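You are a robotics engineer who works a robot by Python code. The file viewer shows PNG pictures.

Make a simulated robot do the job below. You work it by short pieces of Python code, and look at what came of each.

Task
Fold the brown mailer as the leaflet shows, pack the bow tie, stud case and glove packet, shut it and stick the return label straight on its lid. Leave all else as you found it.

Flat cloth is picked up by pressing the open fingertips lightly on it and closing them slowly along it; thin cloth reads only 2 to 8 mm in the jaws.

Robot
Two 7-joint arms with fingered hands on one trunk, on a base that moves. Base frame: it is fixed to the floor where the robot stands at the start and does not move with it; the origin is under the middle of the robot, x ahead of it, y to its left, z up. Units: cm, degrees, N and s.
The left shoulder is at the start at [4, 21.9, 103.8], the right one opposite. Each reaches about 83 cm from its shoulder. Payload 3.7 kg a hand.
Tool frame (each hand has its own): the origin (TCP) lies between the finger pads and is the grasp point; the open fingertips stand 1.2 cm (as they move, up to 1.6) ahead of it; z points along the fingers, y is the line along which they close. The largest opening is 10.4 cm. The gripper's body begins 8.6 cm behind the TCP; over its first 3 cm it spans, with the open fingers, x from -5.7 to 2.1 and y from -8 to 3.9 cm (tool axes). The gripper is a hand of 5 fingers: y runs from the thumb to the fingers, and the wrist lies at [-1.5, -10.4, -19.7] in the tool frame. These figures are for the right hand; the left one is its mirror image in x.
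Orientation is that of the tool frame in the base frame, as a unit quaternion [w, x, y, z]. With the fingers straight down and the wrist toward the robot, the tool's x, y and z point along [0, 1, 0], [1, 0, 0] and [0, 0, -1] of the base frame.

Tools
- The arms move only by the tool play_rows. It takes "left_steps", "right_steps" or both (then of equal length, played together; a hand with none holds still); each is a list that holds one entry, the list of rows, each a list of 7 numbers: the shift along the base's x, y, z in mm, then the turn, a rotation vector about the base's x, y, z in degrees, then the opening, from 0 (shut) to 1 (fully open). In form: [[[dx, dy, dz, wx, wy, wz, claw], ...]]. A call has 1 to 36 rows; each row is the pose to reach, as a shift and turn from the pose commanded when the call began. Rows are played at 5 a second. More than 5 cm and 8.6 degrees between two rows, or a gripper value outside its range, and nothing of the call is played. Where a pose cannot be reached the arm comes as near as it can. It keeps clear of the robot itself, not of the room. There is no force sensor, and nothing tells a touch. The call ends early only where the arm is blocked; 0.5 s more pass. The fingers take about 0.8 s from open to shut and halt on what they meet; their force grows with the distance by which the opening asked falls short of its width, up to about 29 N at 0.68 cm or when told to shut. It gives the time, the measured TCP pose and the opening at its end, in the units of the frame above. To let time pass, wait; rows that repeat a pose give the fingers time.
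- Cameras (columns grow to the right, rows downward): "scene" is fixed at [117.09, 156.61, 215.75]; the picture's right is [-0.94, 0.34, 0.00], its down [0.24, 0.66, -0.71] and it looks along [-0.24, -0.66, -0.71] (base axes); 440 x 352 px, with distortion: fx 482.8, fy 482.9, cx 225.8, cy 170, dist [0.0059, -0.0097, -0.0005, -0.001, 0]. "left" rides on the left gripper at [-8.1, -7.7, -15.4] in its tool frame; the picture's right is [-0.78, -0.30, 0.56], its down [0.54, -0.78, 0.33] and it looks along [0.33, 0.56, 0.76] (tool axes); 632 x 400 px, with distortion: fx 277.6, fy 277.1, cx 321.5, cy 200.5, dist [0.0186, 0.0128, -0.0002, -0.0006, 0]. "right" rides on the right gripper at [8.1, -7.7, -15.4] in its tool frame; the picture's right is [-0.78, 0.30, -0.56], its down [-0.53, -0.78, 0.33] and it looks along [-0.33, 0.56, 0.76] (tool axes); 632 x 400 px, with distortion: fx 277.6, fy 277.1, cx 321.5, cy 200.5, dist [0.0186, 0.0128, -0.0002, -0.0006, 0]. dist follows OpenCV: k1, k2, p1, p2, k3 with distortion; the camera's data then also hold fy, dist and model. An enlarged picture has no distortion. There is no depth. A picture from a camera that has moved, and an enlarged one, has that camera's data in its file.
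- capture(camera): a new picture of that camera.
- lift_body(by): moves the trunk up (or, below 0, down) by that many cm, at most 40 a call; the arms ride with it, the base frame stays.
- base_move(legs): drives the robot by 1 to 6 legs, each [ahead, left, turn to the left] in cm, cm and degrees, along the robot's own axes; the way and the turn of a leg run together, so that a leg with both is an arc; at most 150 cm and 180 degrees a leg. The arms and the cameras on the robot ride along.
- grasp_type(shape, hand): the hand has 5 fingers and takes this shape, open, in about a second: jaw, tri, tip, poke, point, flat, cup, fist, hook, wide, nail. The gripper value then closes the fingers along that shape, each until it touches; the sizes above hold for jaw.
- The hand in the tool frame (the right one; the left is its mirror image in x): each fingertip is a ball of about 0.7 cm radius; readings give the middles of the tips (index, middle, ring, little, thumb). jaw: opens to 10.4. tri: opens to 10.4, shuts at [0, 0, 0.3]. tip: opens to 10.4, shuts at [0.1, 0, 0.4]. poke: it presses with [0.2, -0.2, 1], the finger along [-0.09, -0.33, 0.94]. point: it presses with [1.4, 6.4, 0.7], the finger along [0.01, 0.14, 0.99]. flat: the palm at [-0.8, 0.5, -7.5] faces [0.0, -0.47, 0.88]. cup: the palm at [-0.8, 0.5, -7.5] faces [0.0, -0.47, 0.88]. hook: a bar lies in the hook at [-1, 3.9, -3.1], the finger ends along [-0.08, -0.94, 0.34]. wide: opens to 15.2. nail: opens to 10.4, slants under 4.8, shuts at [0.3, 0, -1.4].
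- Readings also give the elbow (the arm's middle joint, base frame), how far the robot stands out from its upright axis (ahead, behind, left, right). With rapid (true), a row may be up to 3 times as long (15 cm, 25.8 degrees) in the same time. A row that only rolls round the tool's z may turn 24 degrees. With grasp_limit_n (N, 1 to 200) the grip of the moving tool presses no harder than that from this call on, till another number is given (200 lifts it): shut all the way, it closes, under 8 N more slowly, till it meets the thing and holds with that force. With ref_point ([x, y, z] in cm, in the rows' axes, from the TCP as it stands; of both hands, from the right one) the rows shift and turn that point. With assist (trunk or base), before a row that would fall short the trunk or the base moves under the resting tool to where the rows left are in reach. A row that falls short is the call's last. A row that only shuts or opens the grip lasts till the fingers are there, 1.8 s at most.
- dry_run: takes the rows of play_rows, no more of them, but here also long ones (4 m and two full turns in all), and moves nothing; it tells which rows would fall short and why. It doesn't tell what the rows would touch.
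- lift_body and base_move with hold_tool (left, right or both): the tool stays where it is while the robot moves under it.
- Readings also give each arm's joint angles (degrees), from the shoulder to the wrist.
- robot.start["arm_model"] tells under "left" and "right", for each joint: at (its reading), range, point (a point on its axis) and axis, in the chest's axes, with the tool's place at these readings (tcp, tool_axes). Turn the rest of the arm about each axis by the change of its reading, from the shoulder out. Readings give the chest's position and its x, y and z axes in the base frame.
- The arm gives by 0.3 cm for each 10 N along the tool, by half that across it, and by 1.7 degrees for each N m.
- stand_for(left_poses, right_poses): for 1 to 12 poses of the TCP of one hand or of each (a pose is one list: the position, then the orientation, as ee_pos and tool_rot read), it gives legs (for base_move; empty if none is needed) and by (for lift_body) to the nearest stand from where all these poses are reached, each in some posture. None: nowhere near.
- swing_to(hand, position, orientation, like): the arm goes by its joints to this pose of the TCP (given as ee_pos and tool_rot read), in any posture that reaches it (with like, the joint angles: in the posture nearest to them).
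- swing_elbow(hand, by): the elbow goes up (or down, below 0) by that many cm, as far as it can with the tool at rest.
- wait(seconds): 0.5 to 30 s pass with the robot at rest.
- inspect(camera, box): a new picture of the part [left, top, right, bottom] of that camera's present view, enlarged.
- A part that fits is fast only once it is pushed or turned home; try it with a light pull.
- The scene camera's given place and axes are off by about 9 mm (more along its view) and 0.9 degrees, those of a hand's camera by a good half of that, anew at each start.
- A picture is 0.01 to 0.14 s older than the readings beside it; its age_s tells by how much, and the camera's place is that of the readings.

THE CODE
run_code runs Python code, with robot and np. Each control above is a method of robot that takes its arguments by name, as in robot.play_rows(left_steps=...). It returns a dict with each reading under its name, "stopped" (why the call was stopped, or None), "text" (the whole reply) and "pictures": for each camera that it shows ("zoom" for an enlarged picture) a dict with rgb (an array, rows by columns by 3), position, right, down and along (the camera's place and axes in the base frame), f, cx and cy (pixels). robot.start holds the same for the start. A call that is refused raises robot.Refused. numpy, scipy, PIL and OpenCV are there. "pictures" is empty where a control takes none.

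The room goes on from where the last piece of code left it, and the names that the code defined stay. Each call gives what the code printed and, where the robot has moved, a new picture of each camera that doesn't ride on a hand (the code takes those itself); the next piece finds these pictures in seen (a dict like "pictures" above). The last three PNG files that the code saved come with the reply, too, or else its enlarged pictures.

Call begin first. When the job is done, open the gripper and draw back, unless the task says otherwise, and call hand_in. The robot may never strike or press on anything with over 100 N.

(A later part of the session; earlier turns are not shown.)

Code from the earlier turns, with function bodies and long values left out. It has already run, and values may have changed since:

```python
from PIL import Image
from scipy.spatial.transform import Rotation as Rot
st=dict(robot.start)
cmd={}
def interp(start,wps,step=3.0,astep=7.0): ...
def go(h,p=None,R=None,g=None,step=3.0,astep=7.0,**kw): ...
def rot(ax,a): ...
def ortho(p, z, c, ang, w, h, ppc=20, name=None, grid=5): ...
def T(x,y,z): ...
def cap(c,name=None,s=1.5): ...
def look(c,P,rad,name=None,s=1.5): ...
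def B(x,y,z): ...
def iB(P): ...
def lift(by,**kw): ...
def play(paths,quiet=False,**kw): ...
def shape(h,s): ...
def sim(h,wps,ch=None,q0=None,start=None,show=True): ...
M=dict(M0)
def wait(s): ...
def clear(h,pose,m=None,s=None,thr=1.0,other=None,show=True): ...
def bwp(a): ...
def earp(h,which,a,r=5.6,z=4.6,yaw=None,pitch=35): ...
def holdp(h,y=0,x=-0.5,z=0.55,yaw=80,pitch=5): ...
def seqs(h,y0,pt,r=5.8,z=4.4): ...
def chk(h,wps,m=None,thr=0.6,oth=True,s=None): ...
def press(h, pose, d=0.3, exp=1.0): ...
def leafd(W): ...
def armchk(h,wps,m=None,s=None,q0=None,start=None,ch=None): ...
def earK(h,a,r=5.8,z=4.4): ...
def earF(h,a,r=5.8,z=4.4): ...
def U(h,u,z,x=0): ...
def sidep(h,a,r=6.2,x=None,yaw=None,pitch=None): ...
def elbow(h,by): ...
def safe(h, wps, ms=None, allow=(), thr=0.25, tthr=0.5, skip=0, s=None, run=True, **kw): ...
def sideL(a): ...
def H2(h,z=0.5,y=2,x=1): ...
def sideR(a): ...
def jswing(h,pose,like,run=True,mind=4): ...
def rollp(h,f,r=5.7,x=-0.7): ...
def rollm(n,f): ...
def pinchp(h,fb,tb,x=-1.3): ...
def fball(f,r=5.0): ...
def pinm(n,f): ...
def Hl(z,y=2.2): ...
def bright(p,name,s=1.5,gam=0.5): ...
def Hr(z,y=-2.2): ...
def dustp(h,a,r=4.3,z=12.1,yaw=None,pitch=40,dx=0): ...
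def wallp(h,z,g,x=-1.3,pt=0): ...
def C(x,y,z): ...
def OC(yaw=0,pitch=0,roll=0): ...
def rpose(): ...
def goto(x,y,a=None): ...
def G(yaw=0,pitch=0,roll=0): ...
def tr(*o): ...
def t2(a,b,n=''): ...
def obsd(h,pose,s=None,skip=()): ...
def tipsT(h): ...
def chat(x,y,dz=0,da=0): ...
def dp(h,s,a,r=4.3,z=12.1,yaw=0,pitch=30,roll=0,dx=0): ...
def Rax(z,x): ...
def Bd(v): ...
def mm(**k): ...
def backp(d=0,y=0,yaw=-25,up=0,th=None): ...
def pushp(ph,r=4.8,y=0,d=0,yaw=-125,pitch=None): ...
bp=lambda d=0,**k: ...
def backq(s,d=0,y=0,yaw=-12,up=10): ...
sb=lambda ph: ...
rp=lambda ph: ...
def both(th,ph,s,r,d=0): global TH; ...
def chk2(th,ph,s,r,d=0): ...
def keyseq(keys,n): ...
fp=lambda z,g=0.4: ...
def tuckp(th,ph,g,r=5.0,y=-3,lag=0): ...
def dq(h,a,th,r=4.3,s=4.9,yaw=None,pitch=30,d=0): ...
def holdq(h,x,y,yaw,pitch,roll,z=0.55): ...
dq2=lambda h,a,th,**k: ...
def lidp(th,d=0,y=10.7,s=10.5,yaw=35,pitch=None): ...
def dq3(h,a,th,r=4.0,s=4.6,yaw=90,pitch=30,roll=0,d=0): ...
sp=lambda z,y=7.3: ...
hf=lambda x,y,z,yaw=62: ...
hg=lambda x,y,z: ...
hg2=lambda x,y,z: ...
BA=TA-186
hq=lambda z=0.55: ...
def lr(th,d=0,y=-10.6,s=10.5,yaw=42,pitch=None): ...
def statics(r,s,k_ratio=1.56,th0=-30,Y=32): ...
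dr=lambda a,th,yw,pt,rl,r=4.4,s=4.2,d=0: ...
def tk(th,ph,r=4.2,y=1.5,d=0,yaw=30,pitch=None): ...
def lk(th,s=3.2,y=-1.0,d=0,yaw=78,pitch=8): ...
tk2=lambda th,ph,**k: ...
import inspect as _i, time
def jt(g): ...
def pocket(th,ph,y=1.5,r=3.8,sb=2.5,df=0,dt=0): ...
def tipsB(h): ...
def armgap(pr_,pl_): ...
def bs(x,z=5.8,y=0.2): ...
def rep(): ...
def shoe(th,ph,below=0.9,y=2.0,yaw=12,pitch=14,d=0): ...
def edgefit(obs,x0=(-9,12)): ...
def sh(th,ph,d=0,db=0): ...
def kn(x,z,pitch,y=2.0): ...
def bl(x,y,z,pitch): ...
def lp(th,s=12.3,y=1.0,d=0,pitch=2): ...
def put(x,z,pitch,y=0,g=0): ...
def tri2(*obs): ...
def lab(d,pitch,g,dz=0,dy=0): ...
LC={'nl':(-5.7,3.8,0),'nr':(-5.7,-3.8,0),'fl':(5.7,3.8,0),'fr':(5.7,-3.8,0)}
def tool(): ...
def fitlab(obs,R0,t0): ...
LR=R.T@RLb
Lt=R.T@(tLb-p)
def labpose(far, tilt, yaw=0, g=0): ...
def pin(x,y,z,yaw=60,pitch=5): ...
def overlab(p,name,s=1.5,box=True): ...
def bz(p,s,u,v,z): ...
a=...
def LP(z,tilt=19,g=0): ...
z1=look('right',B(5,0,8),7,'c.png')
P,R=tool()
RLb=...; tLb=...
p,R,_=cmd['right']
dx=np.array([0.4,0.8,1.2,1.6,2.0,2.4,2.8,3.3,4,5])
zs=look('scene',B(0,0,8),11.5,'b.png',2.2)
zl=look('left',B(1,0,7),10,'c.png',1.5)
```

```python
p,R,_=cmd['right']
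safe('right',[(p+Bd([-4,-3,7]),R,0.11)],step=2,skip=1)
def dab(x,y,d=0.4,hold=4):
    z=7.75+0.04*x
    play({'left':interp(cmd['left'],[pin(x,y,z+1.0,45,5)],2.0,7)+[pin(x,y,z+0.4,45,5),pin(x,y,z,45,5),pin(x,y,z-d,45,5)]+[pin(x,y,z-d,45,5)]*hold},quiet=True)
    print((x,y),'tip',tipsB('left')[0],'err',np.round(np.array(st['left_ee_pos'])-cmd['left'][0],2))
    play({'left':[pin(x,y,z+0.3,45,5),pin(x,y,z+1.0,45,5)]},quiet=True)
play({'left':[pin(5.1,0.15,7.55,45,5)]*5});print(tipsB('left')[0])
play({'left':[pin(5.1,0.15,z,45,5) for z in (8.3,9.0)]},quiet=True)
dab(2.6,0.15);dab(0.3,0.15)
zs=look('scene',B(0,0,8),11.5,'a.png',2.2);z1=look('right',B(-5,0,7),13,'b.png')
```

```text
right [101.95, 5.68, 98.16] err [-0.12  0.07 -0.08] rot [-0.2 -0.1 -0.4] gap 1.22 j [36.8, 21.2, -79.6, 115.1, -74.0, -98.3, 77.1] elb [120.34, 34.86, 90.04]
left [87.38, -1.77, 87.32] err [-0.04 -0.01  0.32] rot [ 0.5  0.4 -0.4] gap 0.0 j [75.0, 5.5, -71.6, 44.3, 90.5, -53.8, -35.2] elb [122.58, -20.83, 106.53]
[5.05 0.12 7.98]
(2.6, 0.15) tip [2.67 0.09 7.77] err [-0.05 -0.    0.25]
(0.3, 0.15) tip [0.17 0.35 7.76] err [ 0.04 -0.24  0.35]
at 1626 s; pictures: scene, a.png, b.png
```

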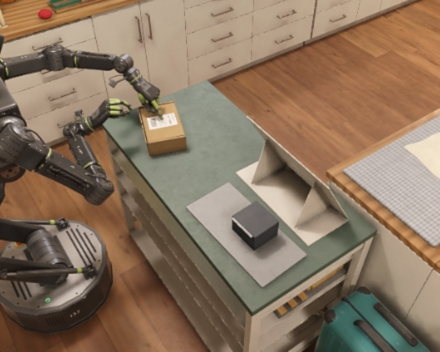

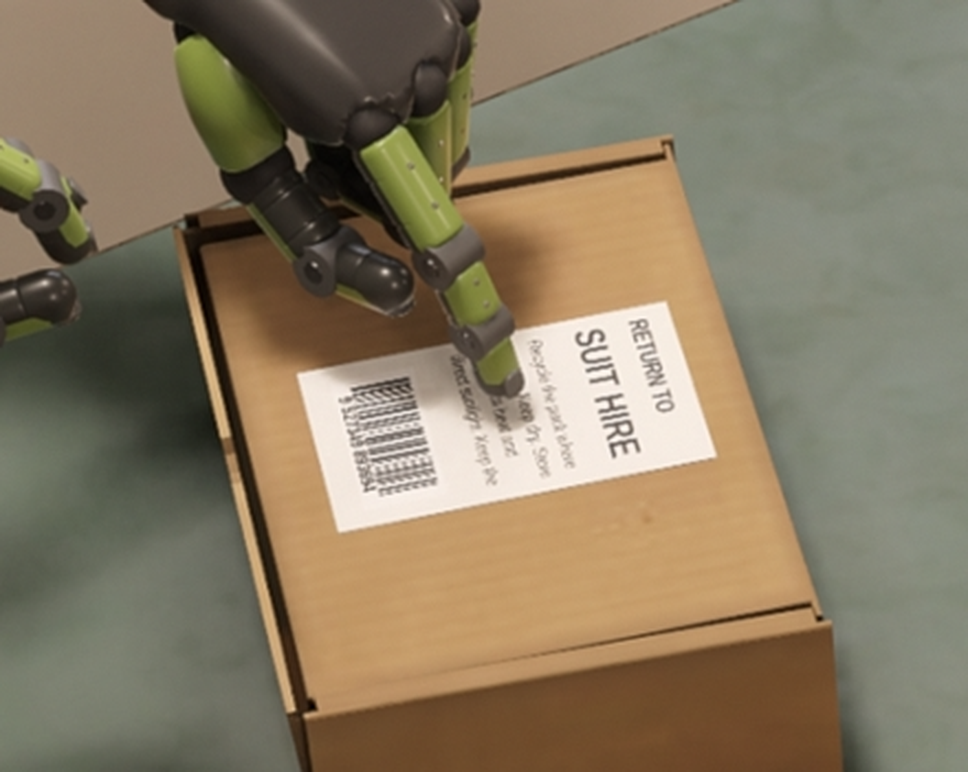

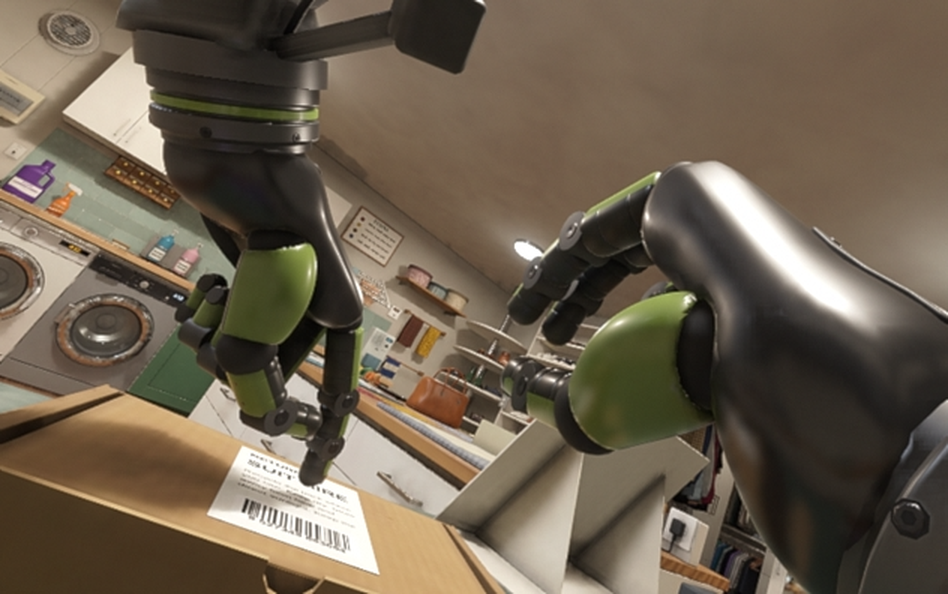

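```python
p,R,_=cmd['right']
safe('right',[(p+Bd([-1,-12,3]),R,0.11)],step=2.5)
pts=[(-2.2,0.15),(-4.4,0.15),(-4.4,2.9),(0.3,2.9),(5.0,2.9),(5.0,-2.6),(0.3,-2.6),(-4.4,-2.6)]
safe('left',[pin(x,y,8.9,45,5) for x,y in pts],run=False)
for x,y in pts: dab(x,y,0.5)
dab(0.3,0.15,0.8,8)
safe('left',[pin(0.3,0.15,13,45,5),pin(8,8,20,45,5)])
zs=look('scene',B(0,0,8),11.5,'a.png',2.2);zl=look('left',B(0,0,7),14,'b.png',1.5)
ortho(zs,87.1,B(0,0,0),BA,28,20,30,'c.png',grid=2)
```

```text
right [103.76, 17.6, 101.08] err [-0.08  0.08 -0.16] rot [-0.4 -0.  -0.3] gap 1.22 j [32.5, 44.2, -77.7, 136.1, -73.2, -98.5, 79.7] elb [122.47, 46.88, 94.05]
(-2.2, 0.15) tip [-2.11  0.23  7.6 ] err [-0.11 -0.05  0.34]
(-4.4, 0.15) tip [-4.46 -0.01  7.42] err [0.02 0.1  0.31]
(-4.4, 2.9) tip [-4.4   2.84  7.38] err [-0.05 -0.04  0.25]
(0.3, 2.9) tip [0.28 2.67 7.75] err [0.09 0.07 0.28]
(5.0, 2.9) tip [4.98 2.87 7.71] err [-0.01  0.01  0.3 ]
(5.0, -2.6) tip [ 4.97 -2.73  7.82] err [-0.06  0.05  0.33]
(0.3, -2.6) tip [ 0.5  -2.64  7.77] err [-0.29 -0.02  0.44]
(-4.4, -2.6) tip [-4.36 -2.74  7.66] err [-0.14  0.09  0.38]
(0.3, 0.15) tip [0.28 0.05 7.8 ] err [-0.09  0.02  0.65]
Traceback (most recent call last):
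  File "code295", line 7, in <module>
    safe('left',[pin(0.3,0.15,13,45,5),pin(8,8,20,45,5)])
    ~~~~^^^^^^^^^^^^^^^^^^^^^^^^^^^^^^^^^^^^^^^^^^^^^^^^^
  File "code65", line 23, in safe
    if 'every row' not in r['text']: raise RuntimeError(r['text'])
                                     ^^^^^^^^^^^^^^^^^^^^^^^^^^^^^
RuntimeError: left hand would fall short: row 4 (row 4: the arm is stretched; short by 0.5 cm and 0.0 degrees; no clear posture reaches the last pose from here; it does with the base 10.0 cm ahead and 0.0 to the left; it does with the tool turned by [1.0, 15.0, 1.0] degrees about the base axes; with assist the robot looks for a place from which the rows are in reach)
left fingertips at the last pose, as now bent (base frame): [[80.9, -4.0, 99.9], [84.0, -11.0, 105.1], [83.0, -12.2, 105.6], [82.2, -13.1, 106.0], [83.4, -6.1, 102.3]]
at 1656 s; pictures: scene
```

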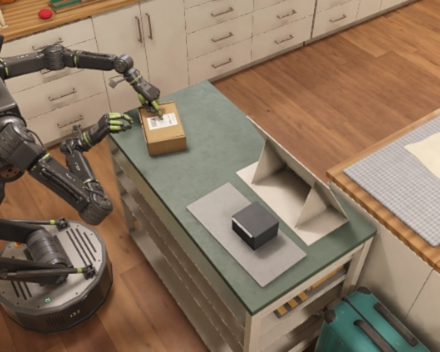

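```python
safe('left',[pin(0.3,0.15,13,45,5),pin(3,9,20,40,5)])
wait(10)
zs=look('scene',B(0,0,7),12.5,'a.png',2.2);zl=look('left',B(0,0,7),14,'b.png',1.5)
ortho(zs,87.1,B(0,0,0),BA,28,20,30,'c.png',grid=2)
```

```text
left [89.25, -10.68, 99.39] err [-0.18 -0.25 -0.06] rot [-0.  -0.3 -0.4] gap 9.6 j [85.8, 19.4, -70.6, 56.9, 93.9, -64.4, -25.8] elb [124.76, -28.31, 112.2]
at 1668 s; pictures: scene, a.png, b.png, c.png
```

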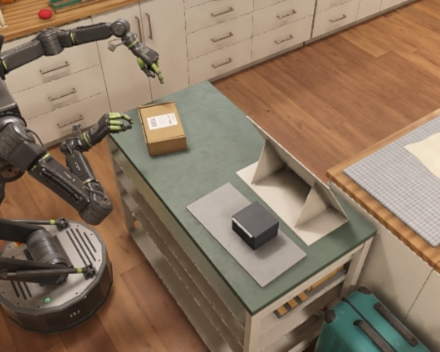

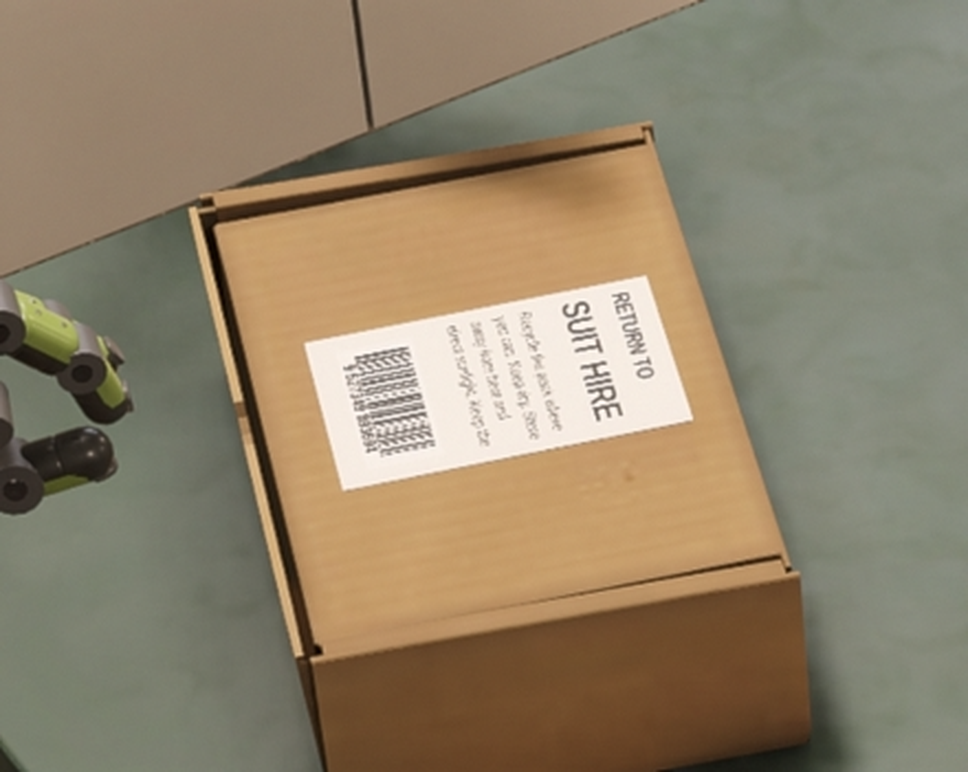

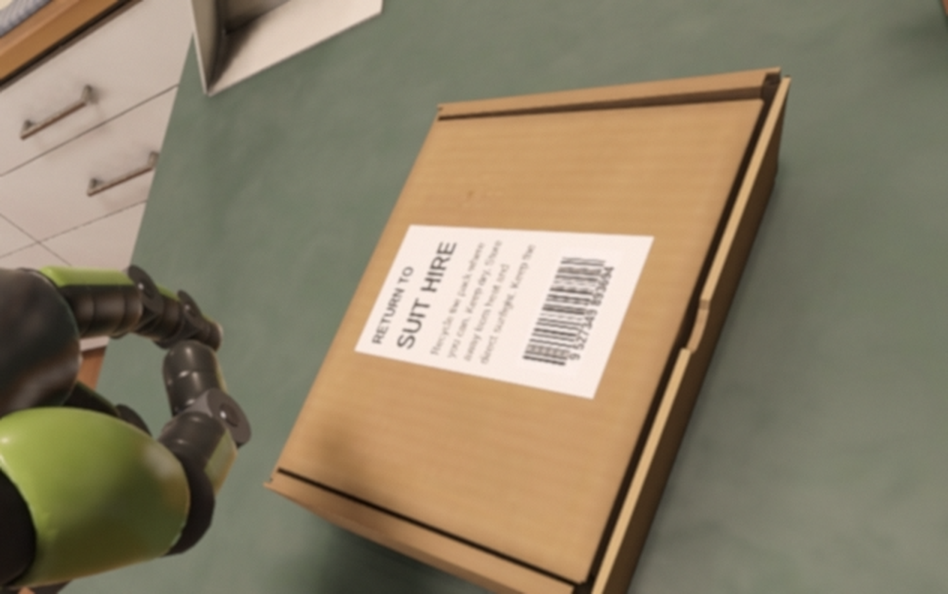

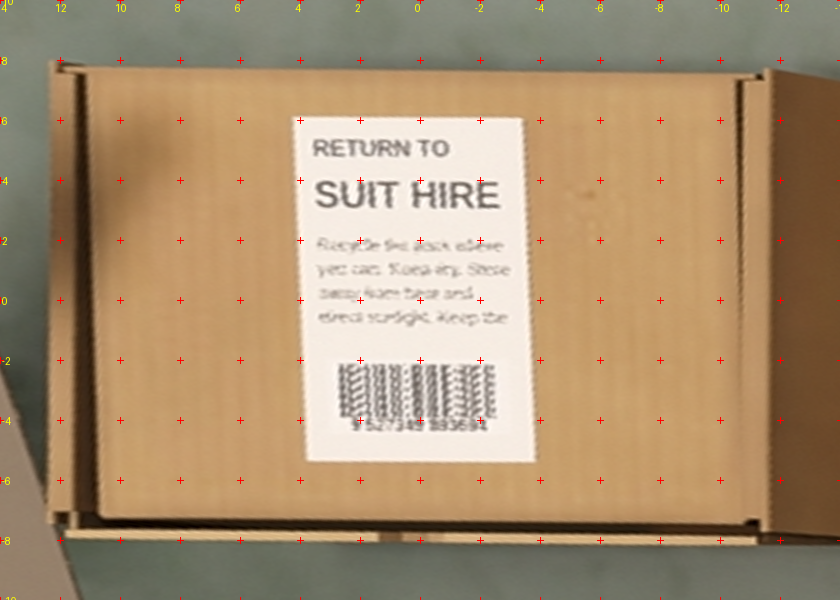

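```python
wl=[(T(30,-30,106),G(0,15),0)]
print(sim('left',wl));safe('left',wl)
p,R,_=cmd['right'];wr=[(T(31,11,108),G(0,55),0.11)]
print(sim('right',wr));safe('right',wr)
shape('left','jaw');shape('right','jaw')
go('left',g=1.0,quiet=True,grasp_limit_n=200);go('right',g=1.0,quiet=True,grasp_limit_n=200)
wait(20)
now=cap('scene');s0=robot.start['pictures']['scene']
a=np.concatenate([s0['rgb'][60:340,90:400],now['rgb'][60:340,90:400]],1)
Image.fromarray(a).resize((a.shape[1]*2,a.shape[0]*2),Image.LANCZOS).save('a.png')
zs=look('scene',B(0,0,5),14,'b.png',2.0);zl=look('left',B(0,0,5),16,'c.png',1.5)
print(tipsT('left'),tipsT('right'),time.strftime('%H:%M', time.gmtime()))
```

```text
[ 95.  49. -78. 126.  52. -87.  74.] e 0.0 m 18 elb [ 54. -59. 117.] wr [ 45. -31. 122.]
(np.float64(4.6475674251713724e-14), np.float64(18.240846035391115), array([ 95.46,  49.27, -78.16, 125.76,  52.04, -86.57,  73.7 ]))
left [106.11, -17.08, 106.02] err [-0.26 -0.23  0.02] rot [-0.  -0.2 -0.1] gap 9.6 j [94.0, 48.6, -76.4, 125.1, 51.7, -87.5, 72.6] elb [136.21, -39.28, 115.97]
[ 37.  75. -42. 143.  -9. -65.  83.] e 2.0 m 1 elb [ 67.  38. 107.] wr [ 52.  13. 111.]
(np.float64(3.485126628444194), np.float64(1.0), array([ 37.3 ,  75.48, -42.32, 143.  ,  -8.88, -64.89,  83.  ]))
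Traceback (most recent call last):
  File "code297", line 4, in <module>
    print(sim('right',wr));safe('right',wr)
                           ~~~~^^^^^^^^^^^^
  File "code65", line 23, in safe
    if 'every row' not in r['text']: raise RuntimeError(r['text'])
                                     ^^^^^^^^^^^^^^^^^^^^^^^^^^^^^
RuntimeError: right hand would fall short: row 2, 3, 4 (row 2: joint 4 at its end (1 is at the shoulder); short by 1.6 cm and 4.0 degrees; the last pose is in reach with the trunk moved by 5.0 cm; with assist the robot looks for a place from which the rows are in reach)
right fingertips at the last pose, as now bent (base frame): [[96.6, 22.2, 108.6], [96.2, 23.9, 108.7], [101.6, 26.9, 110.5], [101.9, 28.2, 110.8], [98.0, 23.4, 106.6]]
at 1671 s; pictures: scene
```

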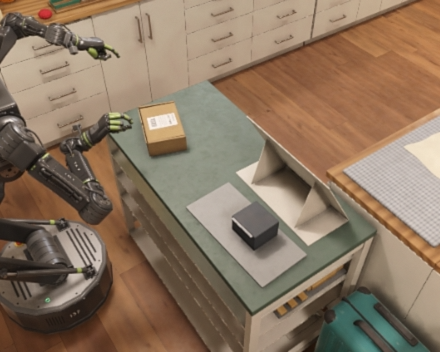

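```python
lift(8)
for h in ('left','right'): clear(h,(cmd[h][0],cmd[h][1],1.0),M,'jaw',8)
shape('left','jaw');shape('right','jaw')
go('left',g=1.0,quiet=True,grasp_limit_n=200);go('right',g=1.0,quiet=True,grasp_limit_n=200)
wait(20)
now=cap('scene');s0=robot.start['pictures']['scene']
a=np.concatenate([s0['rgb'][60:340,90:400],now['rgb'][60:340,90:400]],1)
Image.fromarray(a).resize((a.shape[1]*2,a.shape[0]*2),Image.LANCZOS).save('a.png')
zs=look('scene',B(0,0,5),14,'b.png',2.0);zl=look('left',B(0,0,5),16,'c.png',1.5)
print(tipsT('left'), tipsT('right'))
```

```text
left [106.1, -17.09, 113.83] err [-0.27 -0.24 -0.17] rot [ 0.1 -0.3 -0.1] gap 9.6 j [94.7, 48.8, -77.2, 125.3, 52.0, -87.1, 73.0] elb [136.22, -39.35, 124.21]
right [103.74, 17.61, 108.83] err [-0.1   0.09 -0.41] rot [-0.2 -0.1 -0.4] gap 1.22 j [33.3, 44.3, -78.4, 136.2, -73.0, -99.2, 79.7] elb [122.2, 46.82, 101.84]
[149.92, 10.26, 121.98]
    []
    []
jaw [[-0.56, 5.76, 0.26], [1.12, 4.95, 0.3], [2.76, 5.3, 0.2], [4.31, 4.53, -1.47], [-0.05, -5.4, 0.29]] 9.06
jaw [[0.68, 5.57, 0.36], [-1.11, 5.7, 0.49], [-2.8, 5.11, 0.12], [-4.27, 4.83, -1.44], [0.0, -5.78, 0.24]] 10.21
[[ 24.05 -29.59 115.1 ]
 [ 23.83 -31.21 114.95]
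 [ 23.87 -32.93 115.37]
 [ 24.64 -34.4  117.17]
 [ 35.27 -30.12 112.19]] [[ 34.11   3.83 114.31]
 [ 34.57   5.62 114.67]
 [ 35.3    7.04 114.76]
 [ 37.52   7.91 114.66]
 [ 37.12   3.49 103.16]]
at 1698 s; pictures: scene, a.png, b.png, c.png
```

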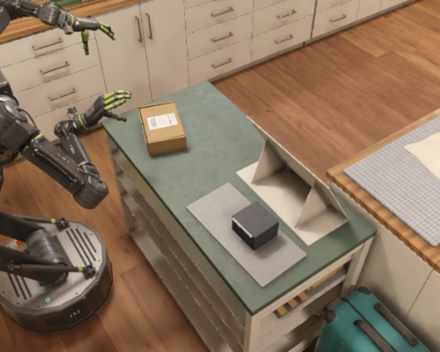

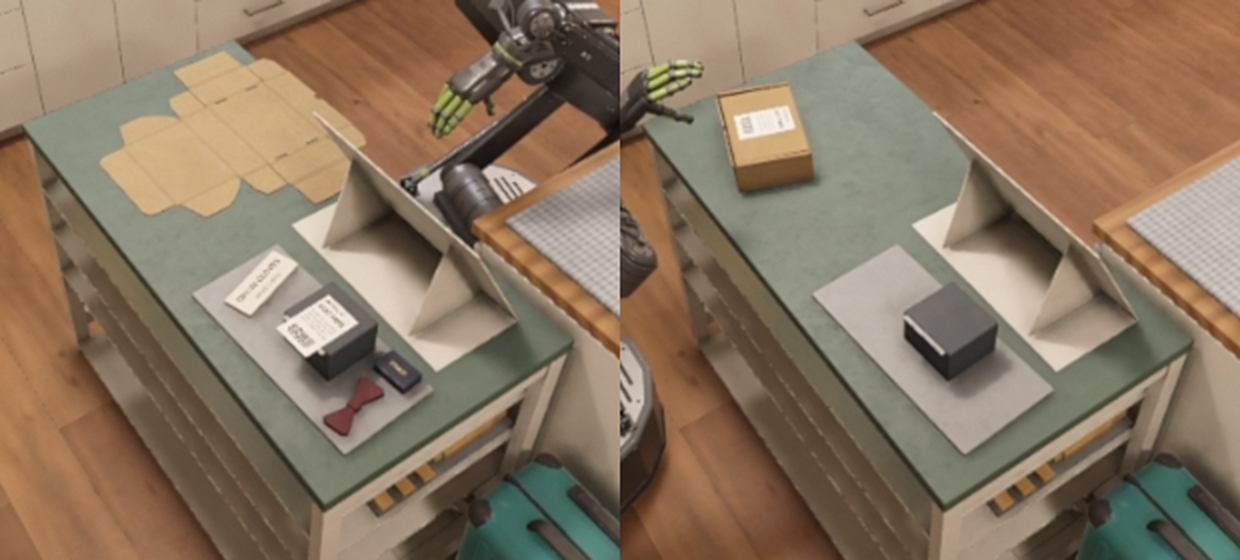

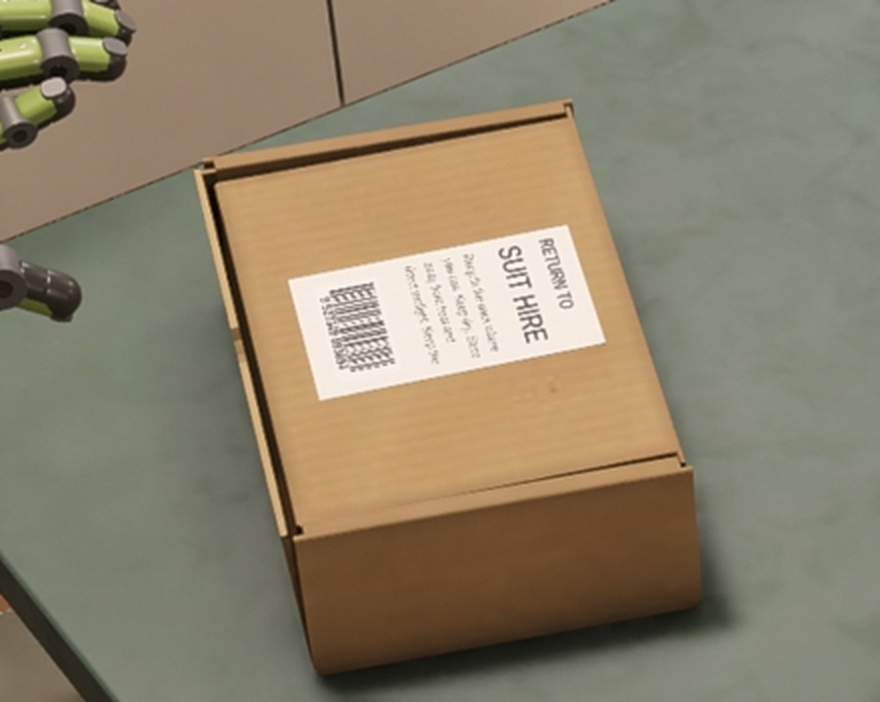

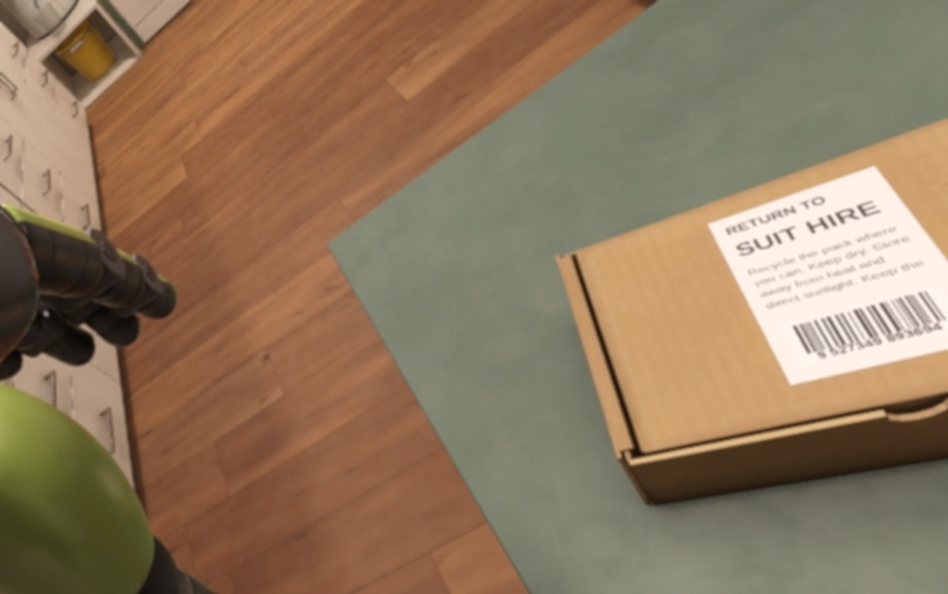

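Request:
hand_in()

```text
Handed in.
```

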